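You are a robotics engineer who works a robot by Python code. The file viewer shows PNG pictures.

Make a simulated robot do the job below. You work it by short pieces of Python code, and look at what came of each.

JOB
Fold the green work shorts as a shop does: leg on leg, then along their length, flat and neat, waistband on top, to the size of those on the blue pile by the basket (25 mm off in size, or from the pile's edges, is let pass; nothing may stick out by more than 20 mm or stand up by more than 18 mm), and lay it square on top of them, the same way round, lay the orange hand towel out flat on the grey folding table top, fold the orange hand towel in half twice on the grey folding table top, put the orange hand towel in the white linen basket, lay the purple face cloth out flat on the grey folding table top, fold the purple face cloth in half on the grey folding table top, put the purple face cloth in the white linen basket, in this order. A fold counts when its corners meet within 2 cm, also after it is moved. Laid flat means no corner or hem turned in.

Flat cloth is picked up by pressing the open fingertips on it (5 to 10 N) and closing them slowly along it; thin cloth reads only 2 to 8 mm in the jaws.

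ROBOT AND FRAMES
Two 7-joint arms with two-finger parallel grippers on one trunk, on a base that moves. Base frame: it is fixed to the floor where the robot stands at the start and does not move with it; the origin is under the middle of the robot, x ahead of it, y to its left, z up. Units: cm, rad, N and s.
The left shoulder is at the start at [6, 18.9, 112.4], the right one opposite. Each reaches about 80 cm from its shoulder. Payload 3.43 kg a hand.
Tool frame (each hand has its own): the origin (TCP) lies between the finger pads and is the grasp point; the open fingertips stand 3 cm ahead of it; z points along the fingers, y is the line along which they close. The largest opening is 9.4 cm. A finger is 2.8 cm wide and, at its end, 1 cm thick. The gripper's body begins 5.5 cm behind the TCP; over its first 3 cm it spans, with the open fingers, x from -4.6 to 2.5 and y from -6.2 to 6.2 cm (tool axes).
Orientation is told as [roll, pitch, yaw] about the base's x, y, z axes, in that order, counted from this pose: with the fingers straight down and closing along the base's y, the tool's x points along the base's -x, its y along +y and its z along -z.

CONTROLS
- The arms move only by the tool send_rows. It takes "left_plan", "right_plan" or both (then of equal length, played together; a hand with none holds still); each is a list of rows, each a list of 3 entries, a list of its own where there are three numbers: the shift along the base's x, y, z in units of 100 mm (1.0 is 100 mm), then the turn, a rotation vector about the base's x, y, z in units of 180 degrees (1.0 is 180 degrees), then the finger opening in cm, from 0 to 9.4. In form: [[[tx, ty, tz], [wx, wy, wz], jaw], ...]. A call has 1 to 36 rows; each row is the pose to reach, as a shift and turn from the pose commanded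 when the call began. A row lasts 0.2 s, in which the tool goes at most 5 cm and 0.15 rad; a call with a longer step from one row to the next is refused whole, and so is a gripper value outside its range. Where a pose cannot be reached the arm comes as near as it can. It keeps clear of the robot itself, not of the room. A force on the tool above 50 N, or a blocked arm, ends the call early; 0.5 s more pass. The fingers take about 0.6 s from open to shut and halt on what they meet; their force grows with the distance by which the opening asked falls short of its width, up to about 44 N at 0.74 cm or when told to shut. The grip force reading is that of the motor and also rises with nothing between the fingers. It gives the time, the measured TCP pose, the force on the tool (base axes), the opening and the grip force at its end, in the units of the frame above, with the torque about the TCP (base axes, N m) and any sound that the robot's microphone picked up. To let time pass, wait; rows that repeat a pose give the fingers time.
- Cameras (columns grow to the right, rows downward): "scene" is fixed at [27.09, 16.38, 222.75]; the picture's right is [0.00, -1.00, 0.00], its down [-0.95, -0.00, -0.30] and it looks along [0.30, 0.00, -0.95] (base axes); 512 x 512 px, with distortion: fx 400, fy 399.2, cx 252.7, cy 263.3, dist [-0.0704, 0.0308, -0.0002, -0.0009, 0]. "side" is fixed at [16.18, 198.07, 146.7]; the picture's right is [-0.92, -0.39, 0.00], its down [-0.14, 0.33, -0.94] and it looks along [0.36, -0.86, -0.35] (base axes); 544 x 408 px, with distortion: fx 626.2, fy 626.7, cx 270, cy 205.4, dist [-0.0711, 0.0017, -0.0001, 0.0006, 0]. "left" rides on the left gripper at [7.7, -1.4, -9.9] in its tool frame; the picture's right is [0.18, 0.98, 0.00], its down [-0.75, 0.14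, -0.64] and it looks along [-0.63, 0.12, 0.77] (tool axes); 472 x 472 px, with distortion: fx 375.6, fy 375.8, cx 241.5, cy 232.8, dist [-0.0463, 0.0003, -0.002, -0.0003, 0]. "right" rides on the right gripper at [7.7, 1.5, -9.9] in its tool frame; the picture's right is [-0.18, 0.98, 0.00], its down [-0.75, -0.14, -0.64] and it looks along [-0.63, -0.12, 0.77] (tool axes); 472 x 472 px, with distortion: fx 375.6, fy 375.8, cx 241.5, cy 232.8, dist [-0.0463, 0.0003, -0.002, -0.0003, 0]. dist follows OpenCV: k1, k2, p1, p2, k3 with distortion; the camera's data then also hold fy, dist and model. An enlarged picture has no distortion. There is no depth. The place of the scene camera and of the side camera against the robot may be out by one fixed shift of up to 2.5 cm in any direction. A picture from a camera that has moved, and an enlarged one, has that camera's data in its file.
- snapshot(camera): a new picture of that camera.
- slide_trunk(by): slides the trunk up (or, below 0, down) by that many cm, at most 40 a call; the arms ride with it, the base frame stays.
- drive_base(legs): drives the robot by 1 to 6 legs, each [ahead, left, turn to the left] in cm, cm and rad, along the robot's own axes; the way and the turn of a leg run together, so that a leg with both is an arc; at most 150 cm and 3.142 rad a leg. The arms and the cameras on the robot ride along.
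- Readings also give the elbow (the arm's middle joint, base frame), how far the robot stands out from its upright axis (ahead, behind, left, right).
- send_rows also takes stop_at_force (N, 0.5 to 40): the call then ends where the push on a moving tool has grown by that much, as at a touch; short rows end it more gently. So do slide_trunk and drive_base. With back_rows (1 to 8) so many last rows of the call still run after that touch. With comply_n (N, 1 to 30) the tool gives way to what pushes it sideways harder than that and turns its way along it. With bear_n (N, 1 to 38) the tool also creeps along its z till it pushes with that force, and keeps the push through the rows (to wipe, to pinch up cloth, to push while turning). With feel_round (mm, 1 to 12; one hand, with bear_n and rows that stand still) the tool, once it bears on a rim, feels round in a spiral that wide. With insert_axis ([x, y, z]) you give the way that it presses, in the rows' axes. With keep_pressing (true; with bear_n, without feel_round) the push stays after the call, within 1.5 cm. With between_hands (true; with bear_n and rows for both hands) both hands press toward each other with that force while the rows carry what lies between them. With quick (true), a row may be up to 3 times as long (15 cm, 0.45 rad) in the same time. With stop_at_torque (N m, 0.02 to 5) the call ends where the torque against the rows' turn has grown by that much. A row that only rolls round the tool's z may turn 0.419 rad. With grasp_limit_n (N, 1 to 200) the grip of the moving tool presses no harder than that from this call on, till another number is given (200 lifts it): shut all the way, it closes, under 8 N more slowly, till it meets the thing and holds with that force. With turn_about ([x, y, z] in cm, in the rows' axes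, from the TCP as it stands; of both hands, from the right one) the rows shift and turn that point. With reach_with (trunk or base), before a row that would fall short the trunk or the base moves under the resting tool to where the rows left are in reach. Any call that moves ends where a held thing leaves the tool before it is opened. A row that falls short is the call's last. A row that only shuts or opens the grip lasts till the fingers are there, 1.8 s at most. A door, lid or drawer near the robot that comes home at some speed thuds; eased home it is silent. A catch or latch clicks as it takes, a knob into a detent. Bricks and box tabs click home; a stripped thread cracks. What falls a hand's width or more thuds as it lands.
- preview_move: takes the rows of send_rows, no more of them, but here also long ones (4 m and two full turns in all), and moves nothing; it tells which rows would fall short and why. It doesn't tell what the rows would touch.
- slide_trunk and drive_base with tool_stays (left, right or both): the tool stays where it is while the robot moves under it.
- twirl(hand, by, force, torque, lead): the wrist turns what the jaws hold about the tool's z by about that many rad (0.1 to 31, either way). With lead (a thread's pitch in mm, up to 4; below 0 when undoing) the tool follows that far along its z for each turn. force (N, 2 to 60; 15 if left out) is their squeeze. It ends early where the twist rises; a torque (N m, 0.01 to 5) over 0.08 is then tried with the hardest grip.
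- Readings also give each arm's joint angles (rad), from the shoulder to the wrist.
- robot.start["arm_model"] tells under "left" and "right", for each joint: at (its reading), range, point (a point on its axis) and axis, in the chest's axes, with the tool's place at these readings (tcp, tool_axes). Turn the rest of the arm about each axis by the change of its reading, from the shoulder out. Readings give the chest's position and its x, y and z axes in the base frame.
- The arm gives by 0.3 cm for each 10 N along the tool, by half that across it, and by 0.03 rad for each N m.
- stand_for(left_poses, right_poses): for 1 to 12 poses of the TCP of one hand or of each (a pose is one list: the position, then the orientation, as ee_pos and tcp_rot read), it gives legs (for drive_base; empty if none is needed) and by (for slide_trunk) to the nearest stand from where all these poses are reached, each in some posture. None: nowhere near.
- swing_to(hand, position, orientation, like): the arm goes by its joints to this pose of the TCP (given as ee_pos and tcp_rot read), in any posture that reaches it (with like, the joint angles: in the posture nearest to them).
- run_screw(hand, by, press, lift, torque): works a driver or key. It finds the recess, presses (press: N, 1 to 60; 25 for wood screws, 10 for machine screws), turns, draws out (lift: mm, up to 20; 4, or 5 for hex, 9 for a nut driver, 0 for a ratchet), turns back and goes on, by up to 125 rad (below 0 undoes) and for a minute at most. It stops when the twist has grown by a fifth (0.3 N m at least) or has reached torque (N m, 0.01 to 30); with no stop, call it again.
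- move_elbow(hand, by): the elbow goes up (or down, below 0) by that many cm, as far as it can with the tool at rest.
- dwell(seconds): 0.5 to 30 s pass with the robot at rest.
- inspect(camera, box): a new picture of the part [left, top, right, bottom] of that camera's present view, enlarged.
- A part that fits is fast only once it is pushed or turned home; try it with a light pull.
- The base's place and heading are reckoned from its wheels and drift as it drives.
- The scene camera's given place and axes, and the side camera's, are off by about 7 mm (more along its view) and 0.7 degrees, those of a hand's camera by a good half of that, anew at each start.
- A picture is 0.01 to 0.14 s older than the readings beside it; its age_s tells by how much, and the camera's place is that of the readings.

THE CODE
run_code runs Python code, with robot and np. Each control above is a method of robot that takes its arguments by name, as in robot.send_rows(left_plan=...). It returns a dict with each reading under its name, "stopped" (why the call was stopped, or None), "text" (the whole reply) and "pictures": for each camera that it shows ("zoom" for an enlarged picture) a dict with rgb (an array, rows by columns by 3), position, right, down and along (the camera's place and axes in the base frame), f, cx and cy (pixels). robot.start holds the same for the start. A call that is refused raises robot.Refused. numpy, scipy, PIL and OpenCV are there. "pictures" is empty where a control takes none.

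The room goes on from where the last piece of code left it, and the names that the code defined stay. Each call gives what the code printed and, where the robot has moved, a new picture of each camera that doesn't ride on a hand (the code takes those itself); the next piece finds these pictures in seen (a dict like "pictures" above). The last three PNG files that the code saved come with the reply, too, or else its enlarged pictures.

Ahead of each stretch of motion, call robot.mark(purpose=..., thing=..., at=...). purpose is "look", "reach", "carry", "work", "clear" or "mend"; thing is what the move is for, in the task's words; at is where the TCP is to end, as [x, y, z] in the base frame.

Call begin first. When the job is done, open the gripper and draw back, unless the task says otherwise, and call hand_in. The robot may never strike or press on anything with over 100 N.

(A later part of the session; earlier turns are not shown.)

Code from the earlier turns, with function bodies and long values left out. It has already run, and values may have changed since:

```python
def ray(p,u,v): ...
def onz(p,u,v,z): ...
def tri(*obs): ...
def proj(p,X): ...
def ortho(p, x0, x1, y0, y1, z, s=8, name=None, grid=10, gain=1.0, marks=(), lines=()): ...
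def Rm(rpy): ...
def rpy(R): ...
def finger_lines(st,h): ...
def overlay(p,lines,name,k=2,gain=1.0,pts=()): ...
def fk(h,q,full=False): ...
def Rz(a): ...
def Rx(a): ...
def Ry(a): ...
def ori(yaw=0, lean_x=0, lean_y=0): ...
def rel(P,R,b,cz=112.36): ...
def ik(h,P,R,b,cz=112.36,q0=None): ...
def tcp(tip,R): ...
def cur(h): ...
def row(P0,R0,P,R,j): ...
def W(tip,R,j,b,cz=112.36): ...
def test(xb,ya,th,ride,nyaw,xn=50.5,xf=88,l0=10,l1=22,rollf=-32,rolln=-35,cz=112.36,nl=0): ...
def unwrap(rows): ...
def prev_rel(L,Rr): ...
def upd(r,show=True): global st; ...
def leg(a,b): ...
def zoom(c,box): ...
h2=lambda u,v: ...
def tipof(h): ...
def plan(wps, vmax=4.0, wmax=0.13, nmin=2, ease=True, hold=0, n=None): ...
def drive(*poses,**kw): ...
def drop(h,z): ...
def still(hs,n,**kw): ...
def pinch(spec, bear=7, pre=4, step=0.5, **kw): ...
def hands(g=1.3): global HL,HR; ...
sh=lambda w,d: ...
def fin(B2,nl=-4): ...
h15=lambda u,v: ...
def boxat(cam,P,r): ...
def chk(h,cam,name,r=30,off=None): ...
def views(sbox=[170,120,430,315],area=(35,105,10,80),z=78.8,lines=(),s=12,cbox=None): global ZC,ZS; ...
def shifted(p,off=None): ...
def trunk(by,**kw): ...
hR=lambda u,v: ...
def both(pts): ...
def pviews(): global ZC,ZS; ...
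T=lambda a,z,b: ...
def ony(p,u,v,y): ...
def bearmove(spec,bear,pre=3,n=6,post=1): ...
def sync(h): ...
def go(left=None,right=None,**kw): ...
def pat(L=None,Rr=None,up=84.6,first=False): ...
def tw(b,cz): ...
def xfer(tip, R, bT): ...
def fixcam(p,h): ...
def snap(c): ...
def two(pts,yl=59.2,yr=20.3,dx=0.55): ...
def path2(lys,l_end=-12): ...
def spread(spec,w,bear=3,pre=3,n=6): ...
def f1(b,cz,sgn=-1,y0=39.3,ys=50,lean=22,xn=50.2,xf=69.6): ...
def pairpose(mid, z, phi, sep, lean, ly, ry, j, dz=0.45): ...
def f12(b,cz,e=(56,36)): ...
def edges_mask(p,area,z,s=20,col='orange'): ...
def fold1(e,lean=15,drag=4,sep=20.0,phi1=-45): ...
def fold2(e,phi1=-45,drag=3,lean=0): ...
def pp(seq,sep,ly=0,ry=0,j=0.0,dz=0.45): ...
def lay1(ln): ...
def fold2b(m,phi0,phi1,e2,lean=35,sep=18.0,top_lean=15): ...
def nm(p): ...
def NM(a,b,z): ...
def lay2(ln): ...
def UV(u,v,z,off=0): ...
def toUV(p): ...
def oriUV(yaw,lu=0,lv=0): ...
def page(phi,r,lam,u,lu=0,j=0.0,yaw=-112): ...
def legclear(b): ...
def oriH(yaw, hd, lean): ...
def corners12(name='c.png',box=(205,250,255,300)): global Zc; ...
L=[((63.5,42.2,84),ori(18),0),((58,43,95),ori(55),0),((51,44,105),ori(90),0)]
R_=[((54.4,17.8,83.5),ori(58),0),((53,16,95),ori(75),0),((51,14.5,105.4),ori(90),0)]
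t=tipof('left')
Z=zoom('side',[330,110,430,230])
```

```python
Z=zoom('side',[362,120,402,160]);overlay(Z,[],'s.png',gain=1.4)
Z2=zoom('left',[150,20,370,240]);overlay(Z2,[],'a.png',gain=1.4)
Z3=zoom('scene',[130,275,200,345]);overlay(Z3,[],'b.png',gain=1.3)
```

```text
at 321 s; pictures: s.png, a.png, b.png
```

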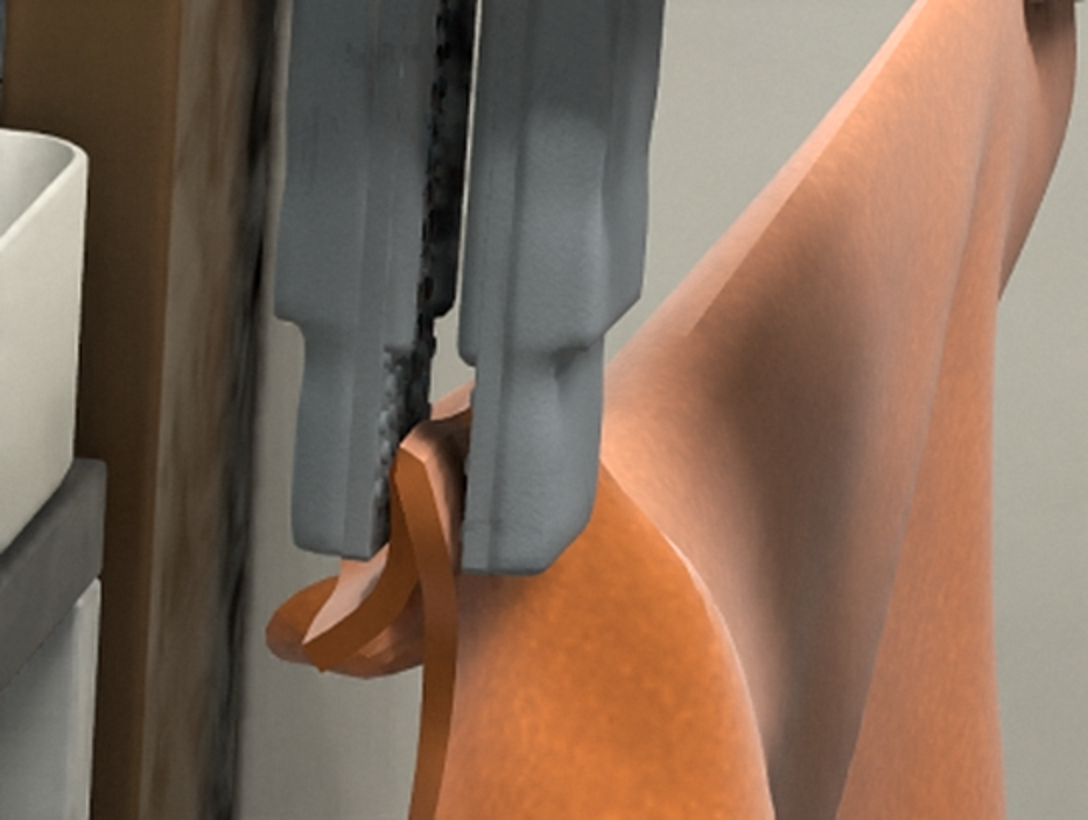

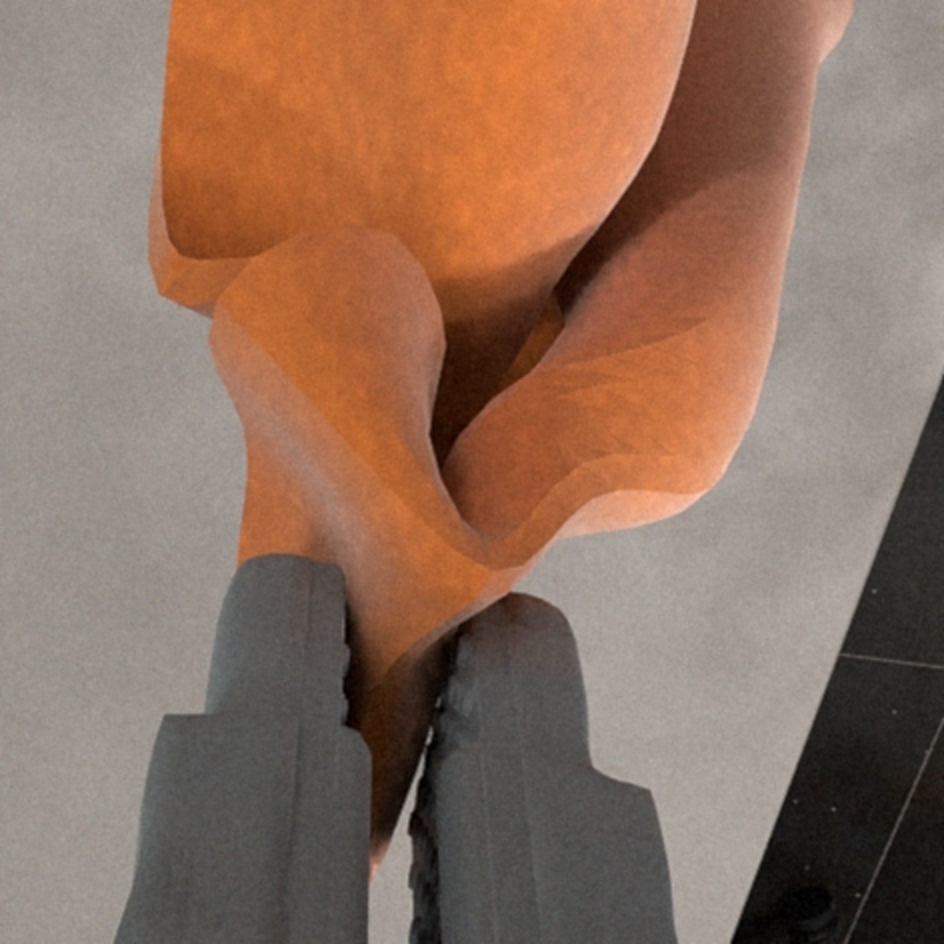

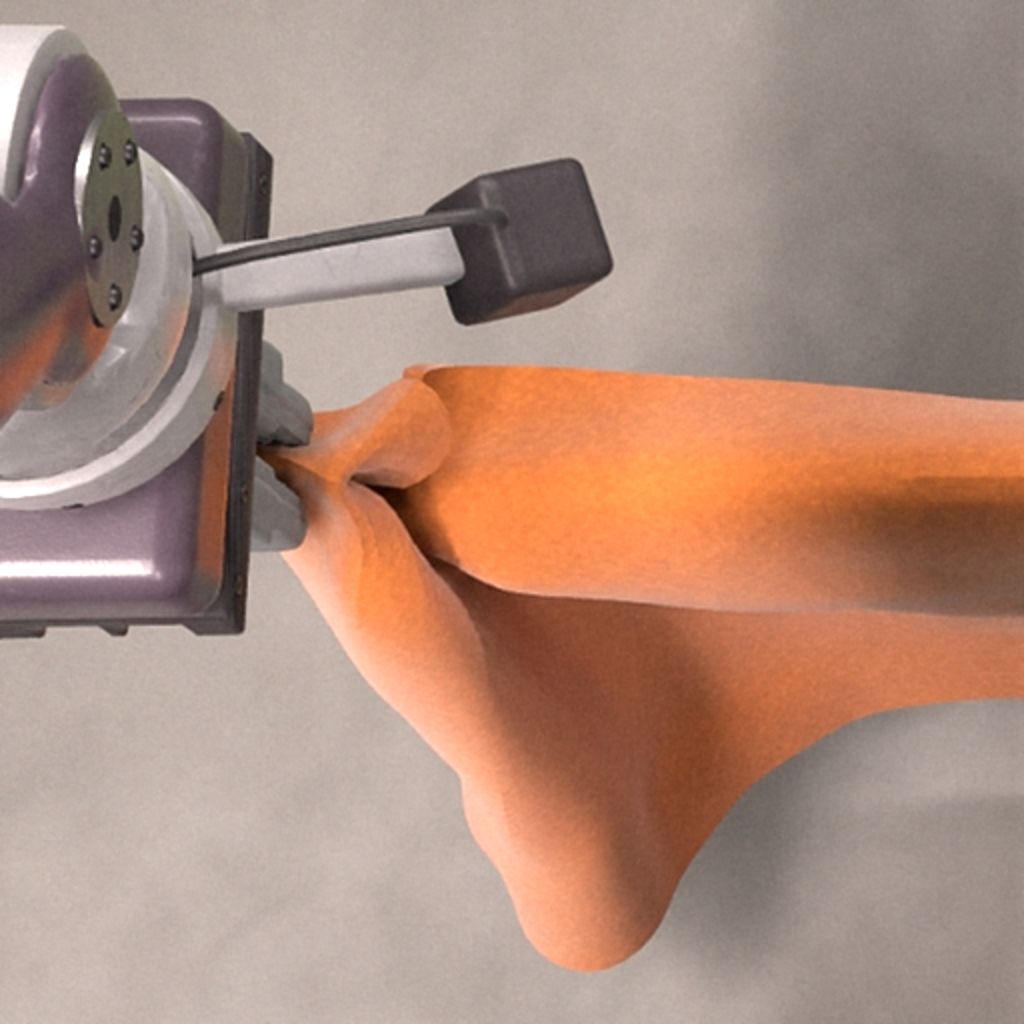

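```python
r=still(['left'],3,grasp_limit_n=200)
r=go(left=[((51,51.3,105.1),ori(90),0)],right=[((51,11.8,105.45),ori(90),0)],n=10,ease=False,stop_at_force=4)
hands()
Z=zoom('side',[330,110,430,240]);overlay(Z,[],'s.png',gain=1.4)
```

```text
t 321.5 stopped: None base [13.2, 27.91, 0.083] cz [13.15, 28.23, 123.03]
  left tip [ 51.17  47.4  105.06] rot [0.0, -0.01, 1.572] F [0.2, -1.0, -0.2] jaw 0.65 grip 44.6
  right tip [ 51.03  14.08 105.41] rot [0.004, -0.002, 1.567] F [0.1, 1.1, -0.4] jaw 0.42 grip 44.2
  extra {'left_mean force': [0.15, -0.99, 0.04], 'right_mean force': [0.21, 0.98, -0.37], "left joints allow a turn about the tool's z of": [4.538, -1.396]}
t 322.9 stopped: stopped in row 4 (left hand): the force on the tool changed by as much as was asked; the commanded pose now lies on the row's line, as far along as the tool got base [13.2, 27.91, 0.083] cz [13.15, 28.22, 123.03]
  left tip [ 51.23  47.98 105.04] rot [0.0, -0.007, 1.572] F [-0.1, -3.2, 0.4] jaw 0.65 grip 43.7
  right tip [ 50.96  13.79 105.34] rot [0.003, -0.004, 1.569] F [0.2, 3.5, -0.6] jaw 0.42 grip 44.2
  extra {"left joints allow a turn about the tool's z of": [4.538, -1.396], "right joints allow a turn about the tool's z of": [4.363, -1.571], 'stopped in row 4 (left hand)': "the force on the tool changed by as much as was asked; the commanded pose now lies on the row's line, as far along as the tool got"}
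at 324 s; pictures: scene, side, hands.png, s.png
```

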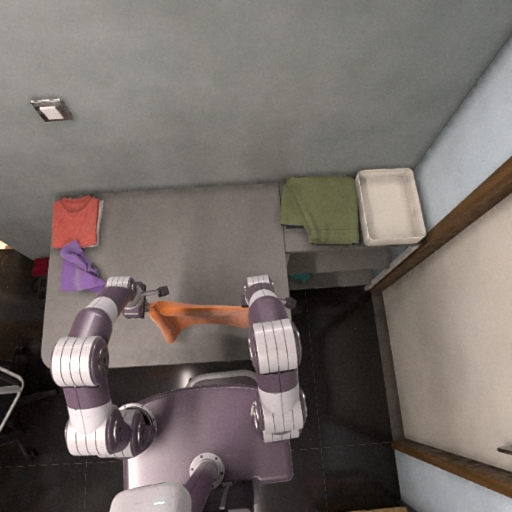

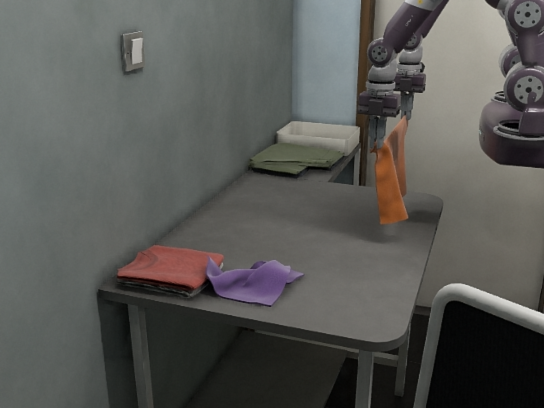

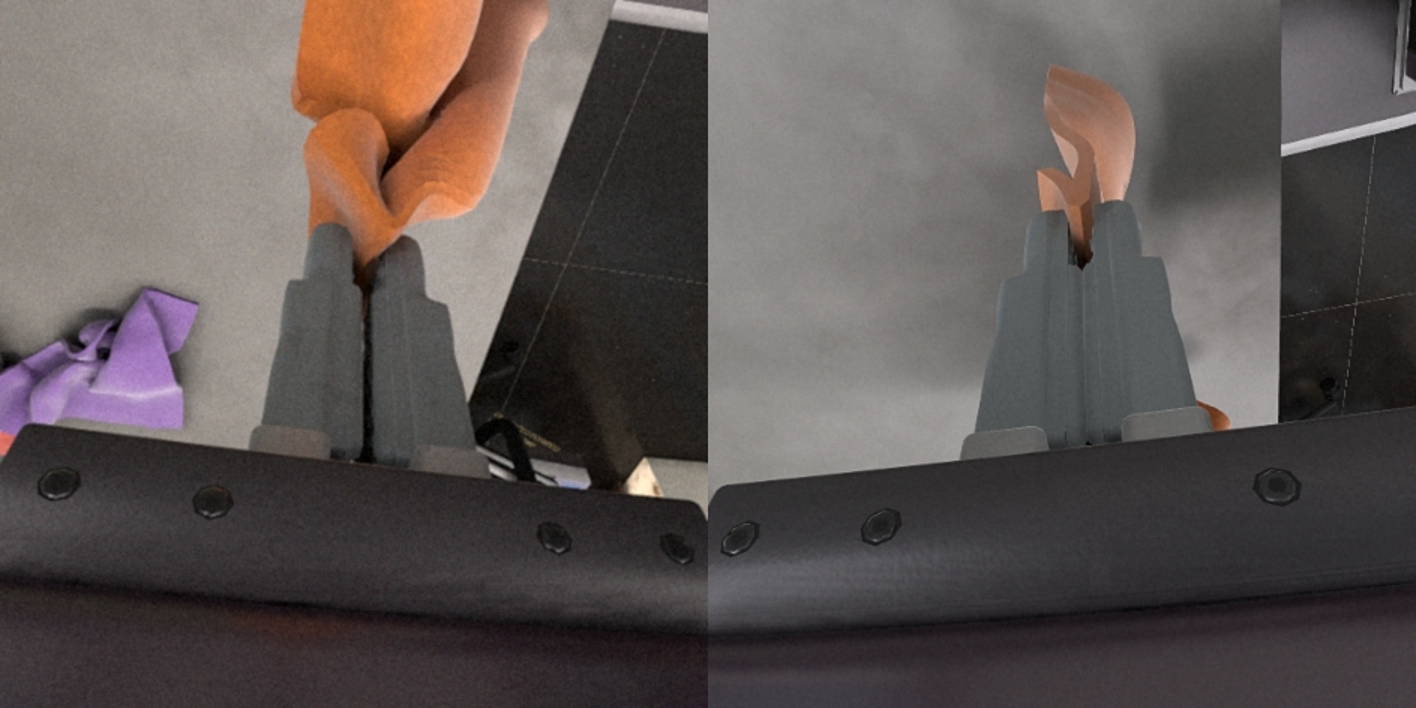

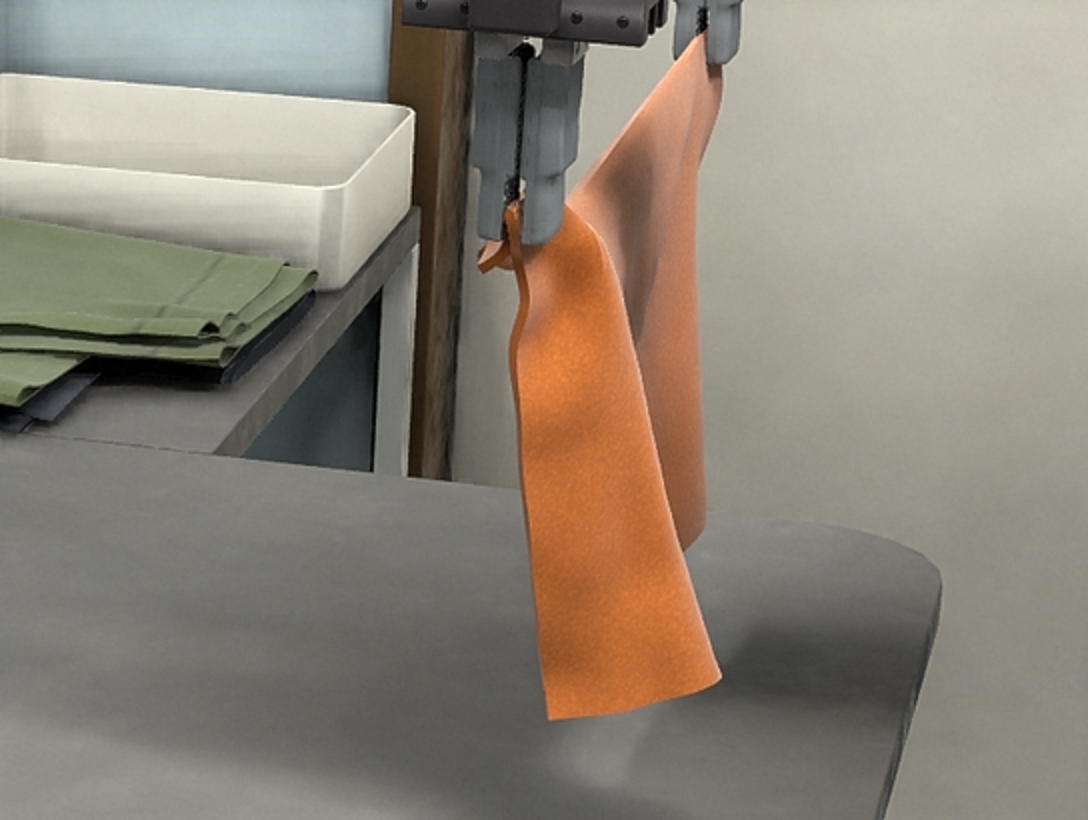

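```python
r=go(left=[((51,50.8,105.1),ori(90),0)],right=[((51,11.8,105.45),ori(90),0)],n=14,ease=False,stop_at_force=10)
hands()
Z=zoom('side',[330,110,430,240]);overlay(Z,[],'s.png',gain=1.4)
```

```text
t 326.4 stopped: stopped in row 8 (right hand): the force on the tool changed by as much as was asked; the commanded pose now lies on the row's line, as far along as the tool got base [13.2, 27.91, 0.083] cz [13.15, 28.23, 123.03]
  left tip [ 51.03  48.83 105.11] rot [0.004, 0.008, 1.572] F [0.0, -8.3, 0.7] jaw 0.65 grip 44.0
  right tip [ 51.04  13.32 105.34] rot [0.004, -0.007, 1.568] F [0.2, 8.8, -0.9] jaw 0.42 grip 44.0
  extra {"left joints allow a turn about the tool's z of": [4.538, -1.396], "right joints allow a turn about the tool's z of": [4.363, -1.571], 'stopped in row 8 (right hand)': "the force on the tool changed by as much as was asked; the commanded pose now lies on the row's line, as far along as the tool got"}
at 327 s; pictures: scene, side, hands.png, s.png
```

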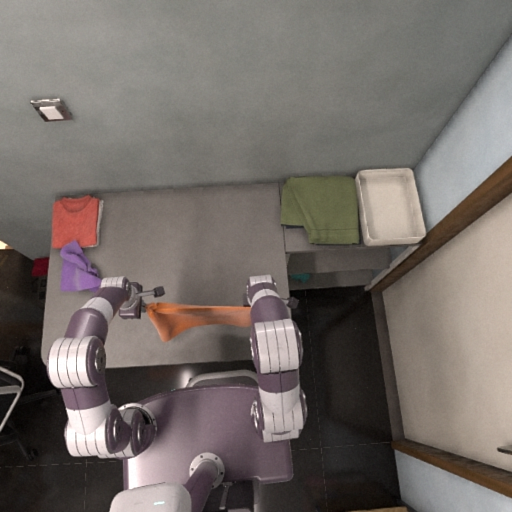

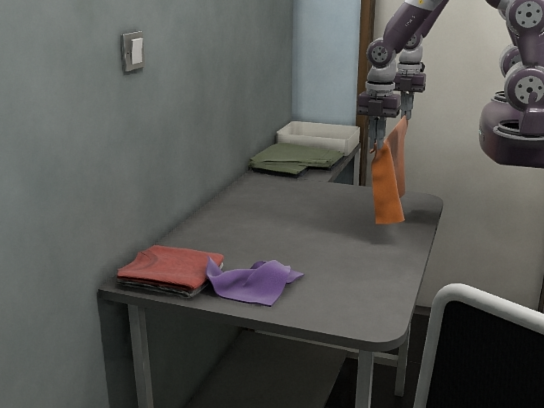

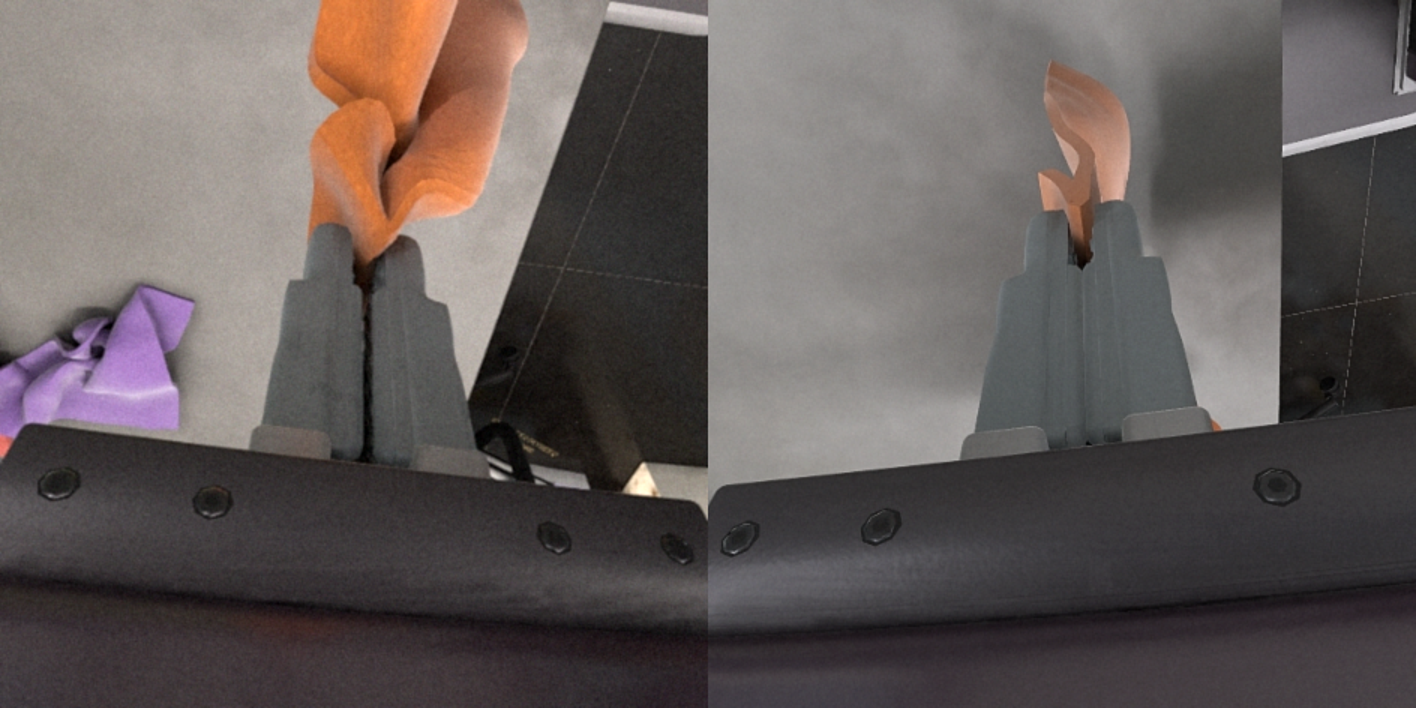

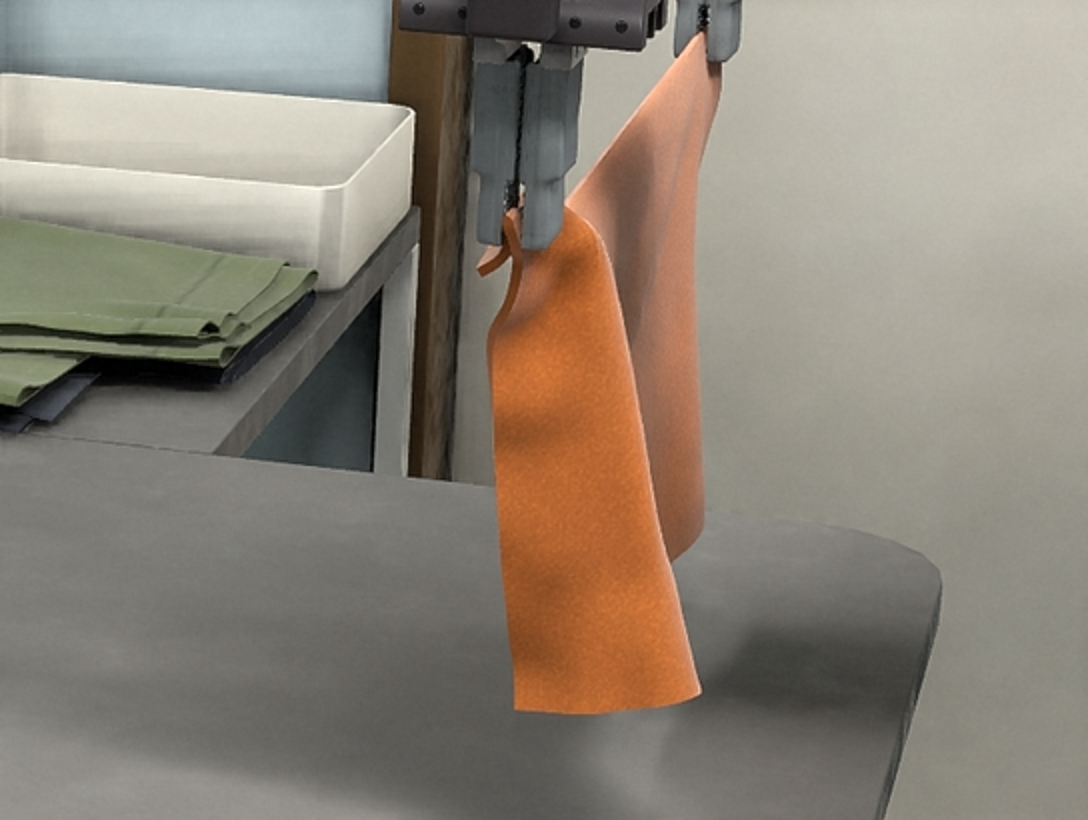

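```python
r=go(left=[((51,50.6,105.1),ori(90),0)],n=8,ease=False,stop_at_force=4,grasp_limit_n=10)
hands()
Z=zoom('side',[362,120,412,170]);overlay(Z,[],'s.png',gain=1.4)
Z3=zoom('scene',[120,275,200,355]);overlay(Z3,[],'b.png',gain=1.3)
```

```text
t 332.8 stopped: None base [13.2, 27.91, 0.083] cz [13.15, 28.24, 123.03]
  left tip [ 50.96  50.47 105.09] rot [0.005, -0.018, 1.574] F [0.5, 0.4, 0.0] jaw 0.62 grip 6.2
  right tip [ 51.    13.12 105.38] rot [-0.004, 0.004, 1.572] F [0.1, 0.3, -0.1] jaw 0.42 grip 44.1
  extra {"left joints allow a turn about the tool's z of": [4.538, -1.396]}
at 334 s; pictures: scene, side, hands.png, s.png, b.png
```

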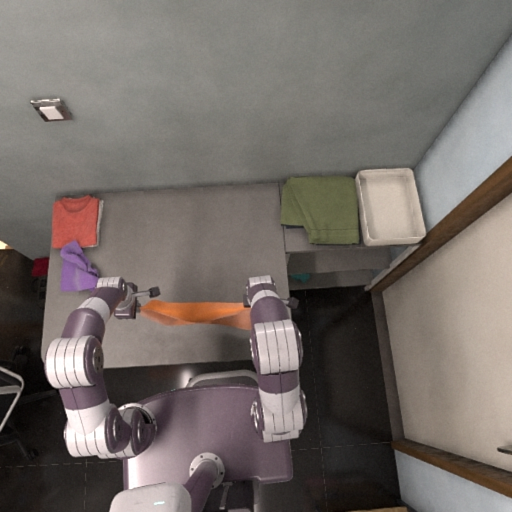

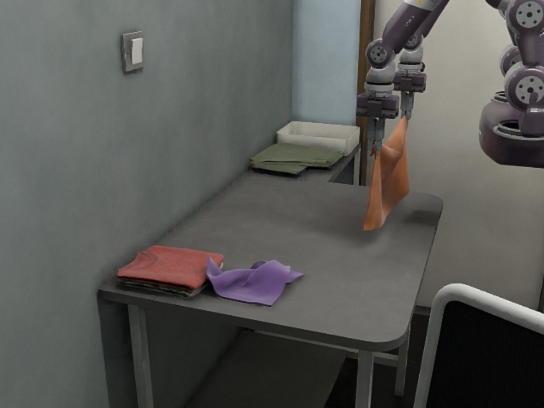

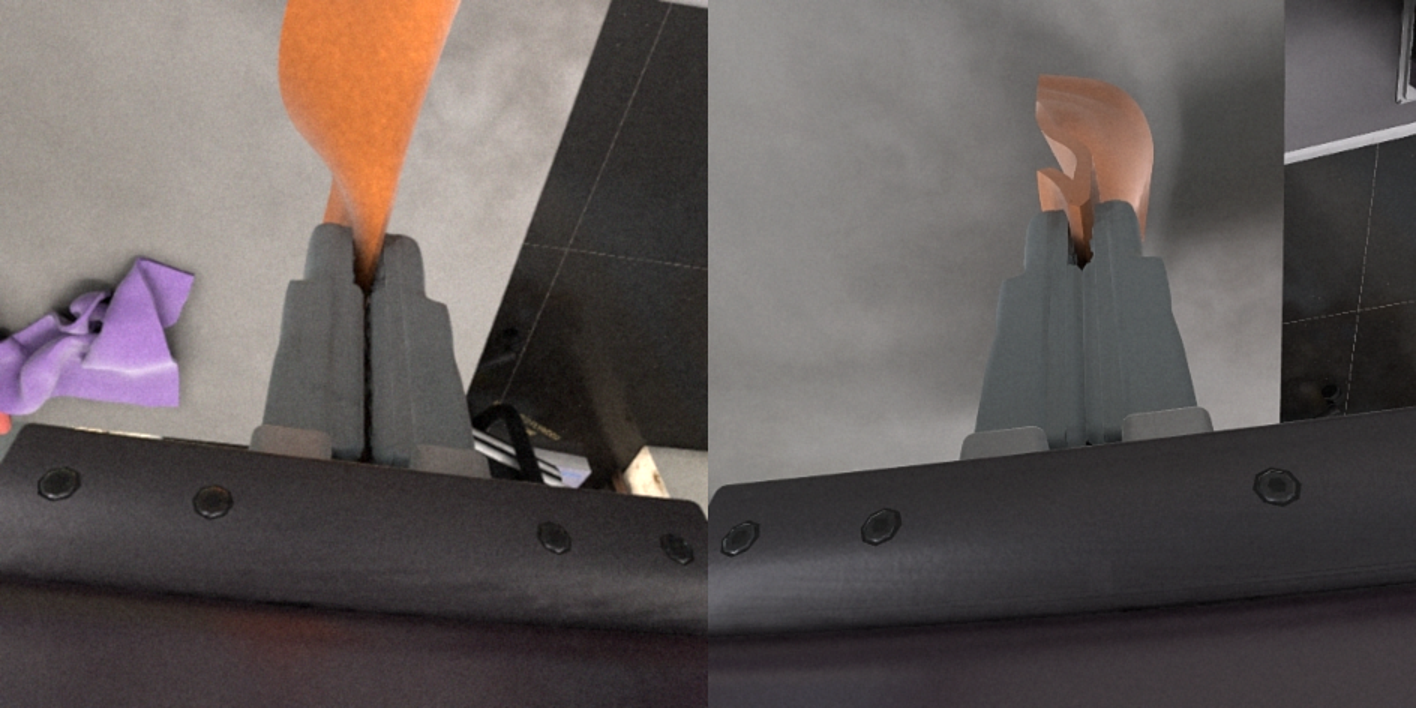

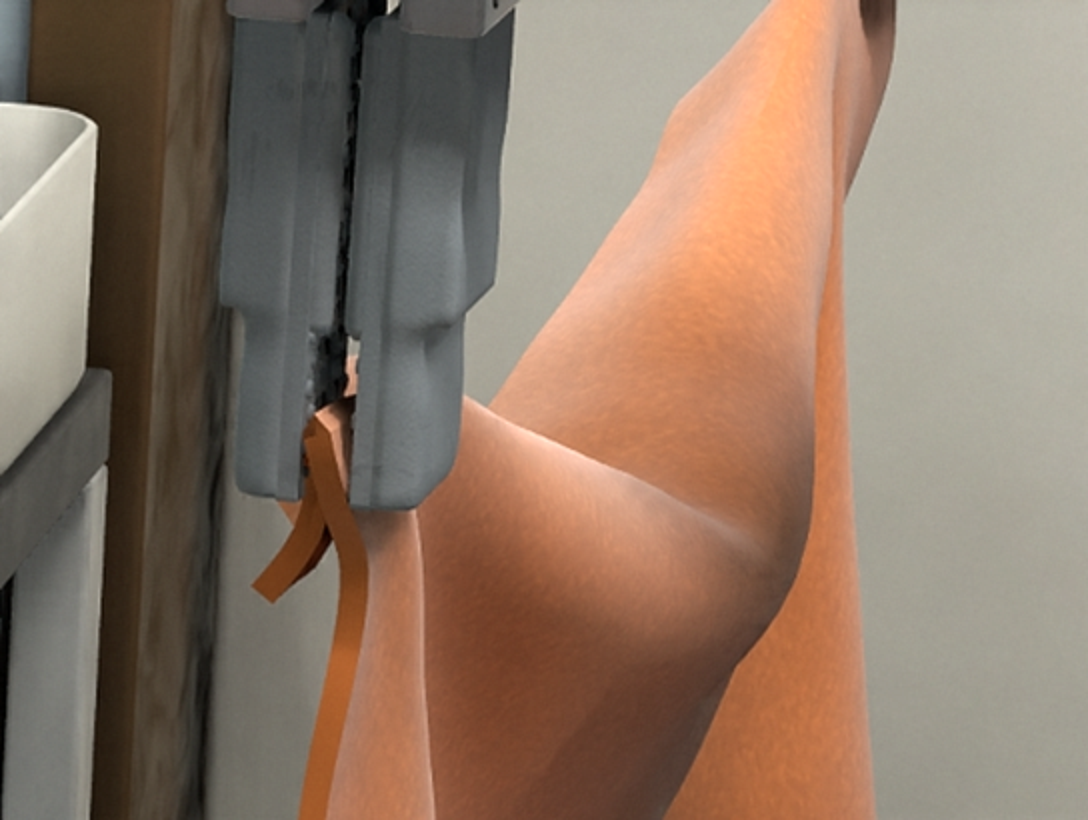

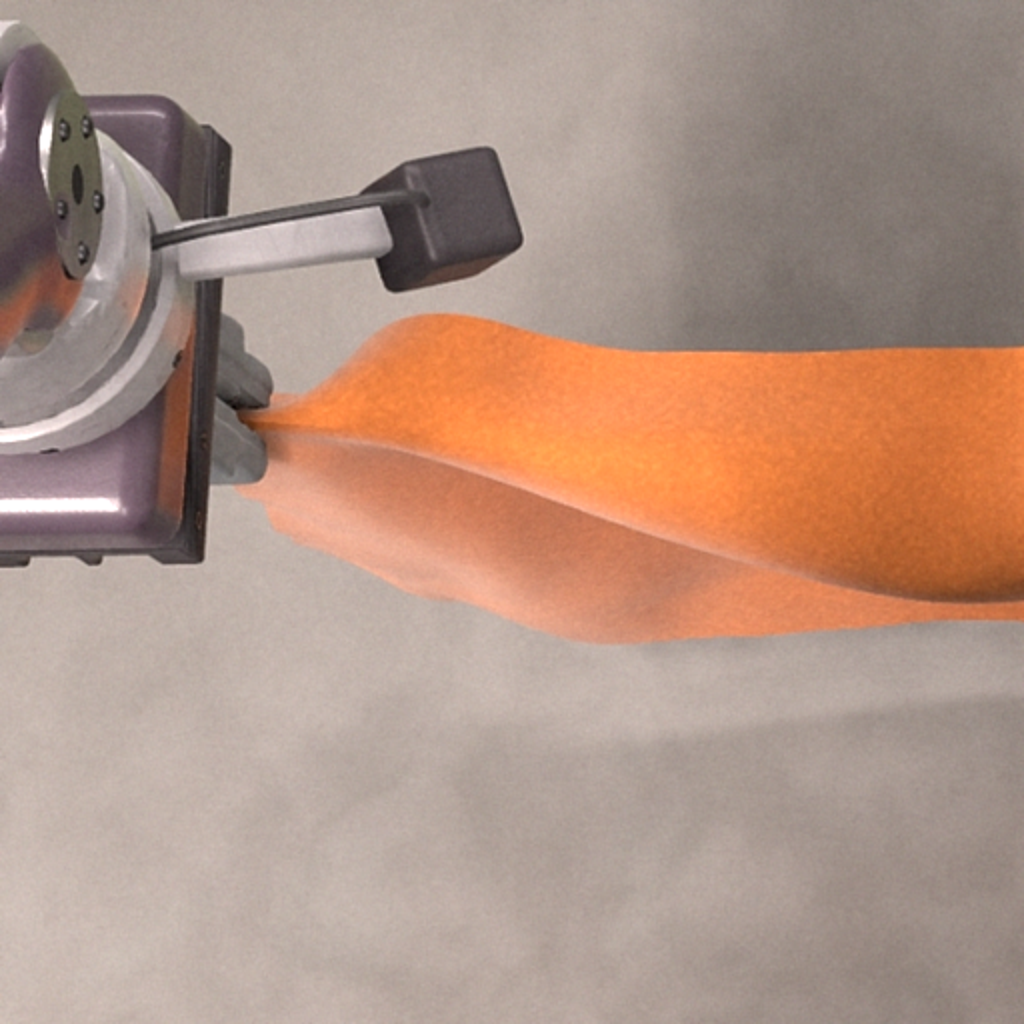

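```python
robot.mark(purpose='work',thing='orange hand towel',at=[72,51,82.5])
r=go(left=[((51,51.8,105.1),ori(90),0)],right=[((51,11.4,105.45),ori(90),0)],n=8,ease=False,stop_at_force=2,grasp_limit_n=200)
sep=np.linalg.norm(tipof('left')-tipof('right'));print(sep)
hands()
Z=zoom('side',[330,110,430,240]);overlay(Z,[],'s.png',gain=1.4)
```

```text
t 336.5 stopped: None base [13.2, 27.91, 0.083] cz [13.15, 28.23, 123.03]
  left tip [ 51.03  51.62 105.07] rot [-0.003, -0.017, 1.574] F [0.1, -0.4, 0.1] jaw 0.47 grip 43.9
  right tip [ 51.03  11.57 105.5 ] rot [-0.002, 0.011, 1.569] F [0.1, 0.9, -0.6] jaw 0.42 grip 44.0
  extra {"left joints allow a turn about the tool's z of": [4.363, -1.396], "right joints allow a turn about the tool's z of": [4.363, -1.396]}
40.056341263897345
at 337 s; pictures: scene, side, hands.png, s.png
```

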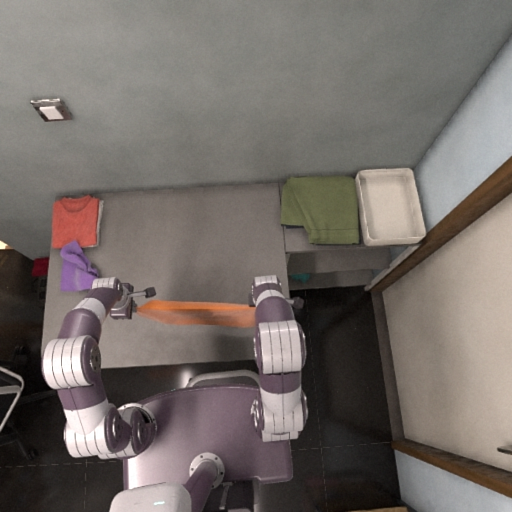

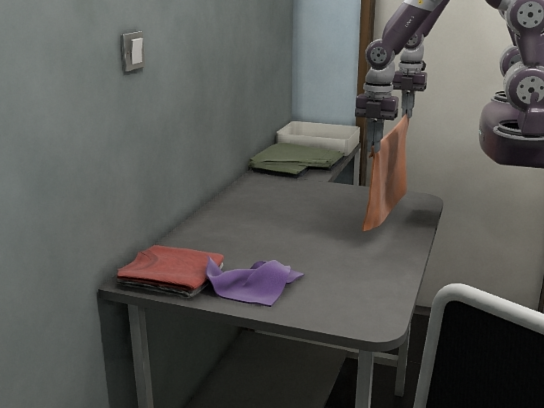

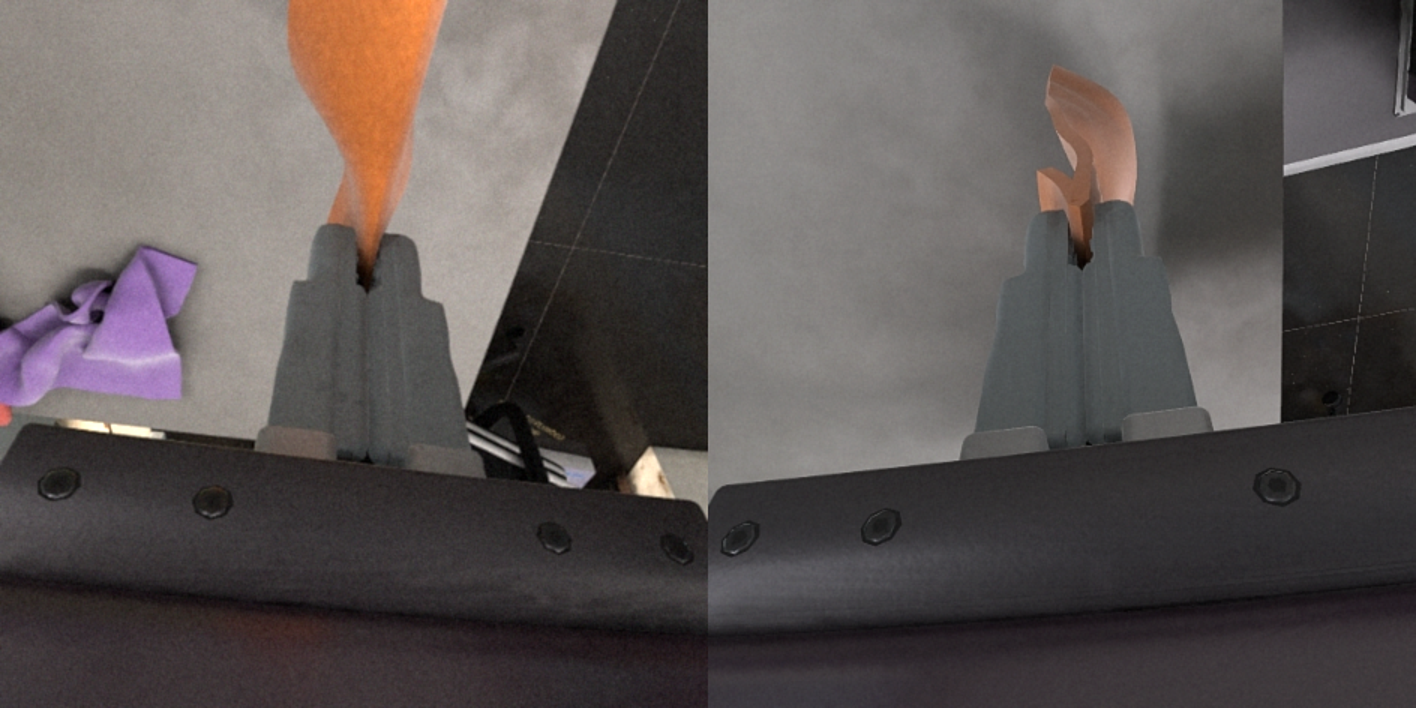

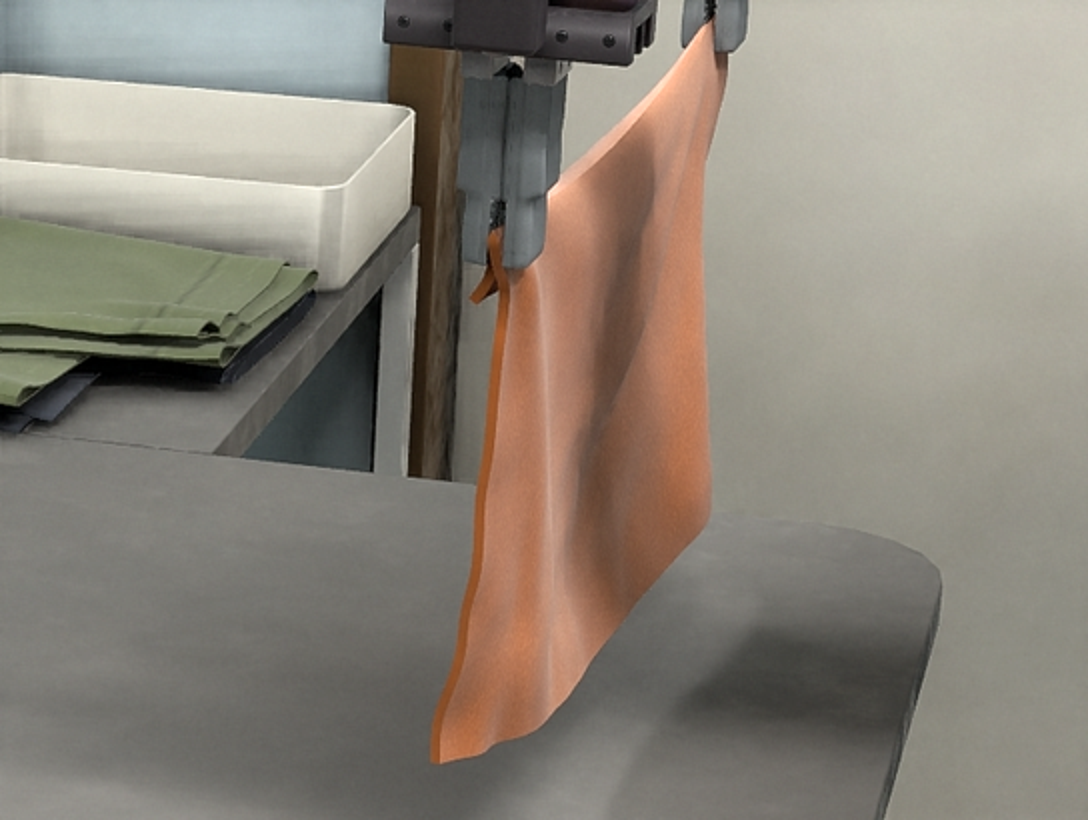

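```python
seq=[((49.5,31.6),101.5,-89.5,0),((51.5,31.6),99.6,-89,0),((56,31.6),97.0,-88.5,0),((60.5,31.6),93,-88,2),((65.5,31.6),87.5,-87,5),((70,31.6),82.5,-86.5,8),((73,31.6),79.6,-86,10)]
L,R_=pp(seq,40.2,180,180,dz=0.5)
r=go(left=L,right=R_,vmax=2.0)
views(sbox=[230,170,430,320],area=(35,95,0,75),z=78.8,s=12)
hands()
```

```text
t 342.4 stopped: None base [13.2, 27.91, 0.083] cz [13.32, 28.21, 123.04]
  left tip [71.52 51.46 79.49] rot [-0.171, -0.018, 1.646] F [0.1, 0.4, 0.6] jaw 0.47 grip 44.1
  right tip [74.3  11.64 80.07] rot [-0.179, 0.009, 1.641] F [0.0, 0.5, -0.3] jaw 0.42 grip 43.5
  extra {"left joints allow a turn about the tool's z of": [4.538, -1.396], "right joints allow a turn about the tool's z of": [4.538, -1.396]}
at 342 s; pictures: scene, side, s.png, t.png, hands.png
```

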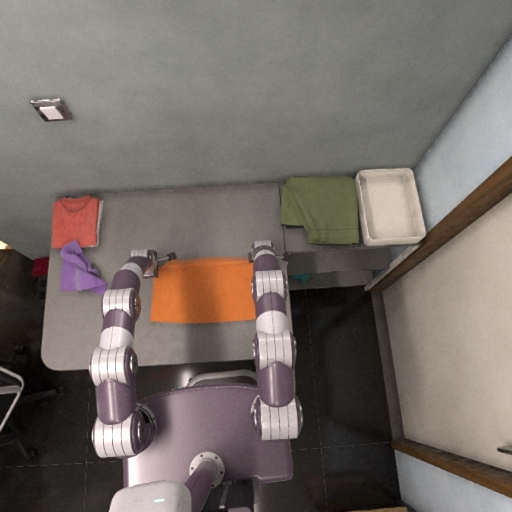

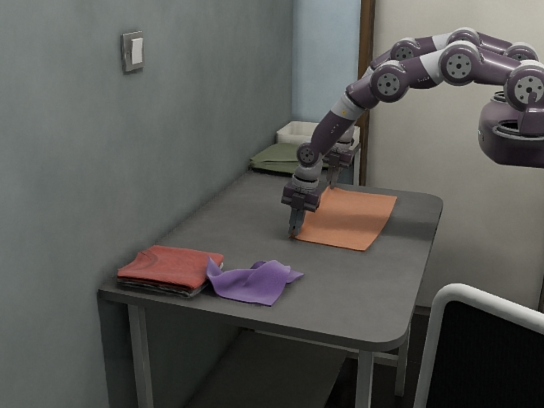

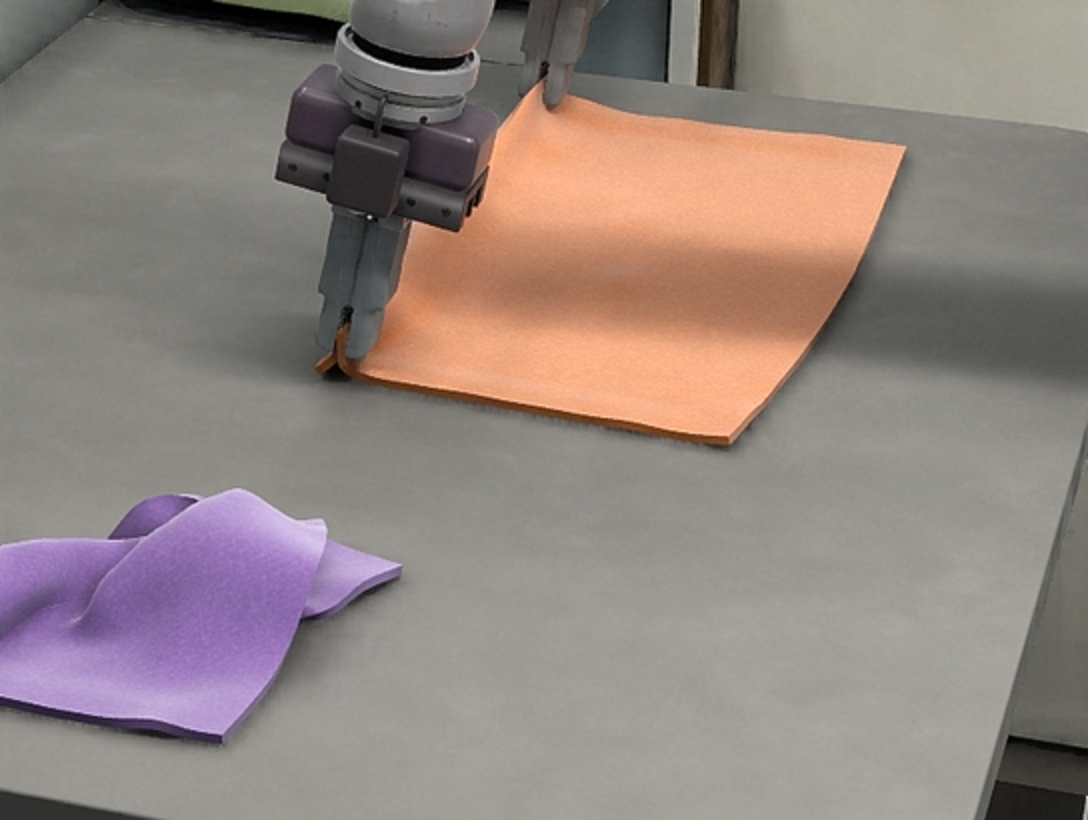

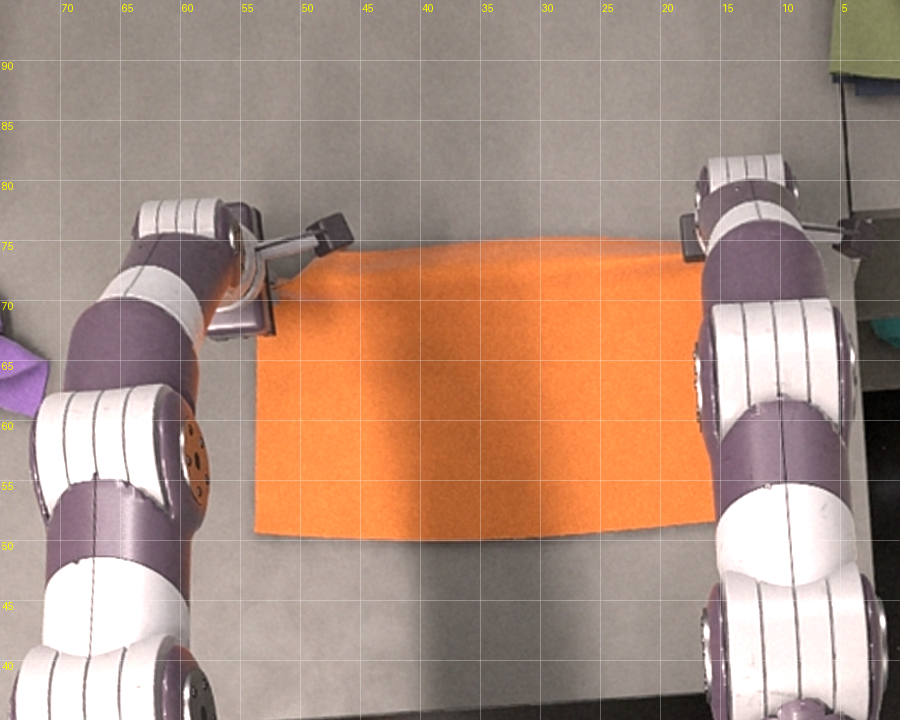

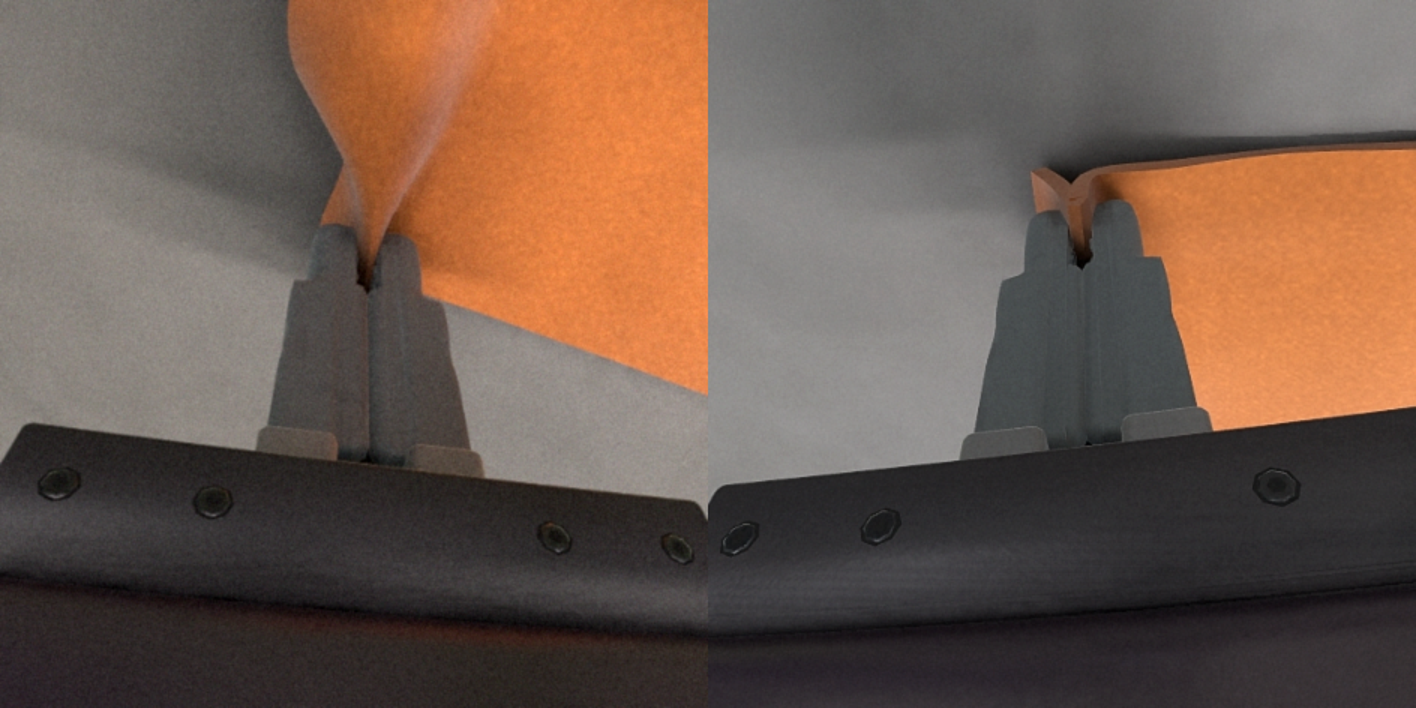

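```python
robot.mark(purpose='work',thing='orange hand towel',at=[73.5,51.6,81.5])
r=spread({'left':(2.2,0.15,0),'right':(2.3,0.15,0)},4.6,bear=3,pre=4)
robot.mark(purpose='clear',thing='orange hand towel',at=[64,51,92])
tl,tr=tipof('left'),tipof('right')
r=go(left=[((tl[0]+0.1,tl[1],81.5),ori(93,8),4.6),((69,51,86.5),ori(92,3),4.6),((64.3,50.5,88.5),ori(92),4.6)],right=[((tr[0]+0.1,tr[1],82),ori(93,8),4.6),((71,12,87),ori(92,3),4.6),((65.8,12.3,89),ori(92),4.6)],vmax=2.5)
views(sbox=[230,170,430,320],area=(40,85,5,60),z=78.8,s=16)
hands()
```

```text
t 345.0 stopped: None base [13.2, 27.91, 0.083] cz [13.33, 28.22, 123.04]
  left tip [73.75 51.57 79.43] rot [-0.174, -0.016, 1.643] F [0.1, 0.6, 0.6] jaw 4.55 grip 0.1
  right tip [76.73 11.79 79.98] rot [-0.176, 0.009, 1.639] F [0.1, 0.1, -0.6] jaw 4.63 grip 0.1
  extra {"left joints allow a turn about the tool's z of": [4.538, -1.396], "right joints allow a turn about the tool's z of": [4.538, -1.396]}
t 347.0 stopped: None base [13.2, 27.91, 0.083] cz [13.28, 28.21, 123.04]
  left tip [64.33 50.53 88.55] rot [-0.002, -0.002, 1.607] F [0.2, 0.4, 0.3] jaw 4.55 grip 0.0
  right tip [65.75 12.31 89.05] rot [-0.005, 0.003, 1.608] F [0.0, 0.2, -0.2] jaw 4.63 grip 0.2
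  extra {"left joints allow a turn about the tool's z of": [4.538, -1.396], "right joints allow a turn about the tool's z of": [4.538, -1.396]}
at 347 s; pictures: scene, side, s.png, t.png, hands.png
```

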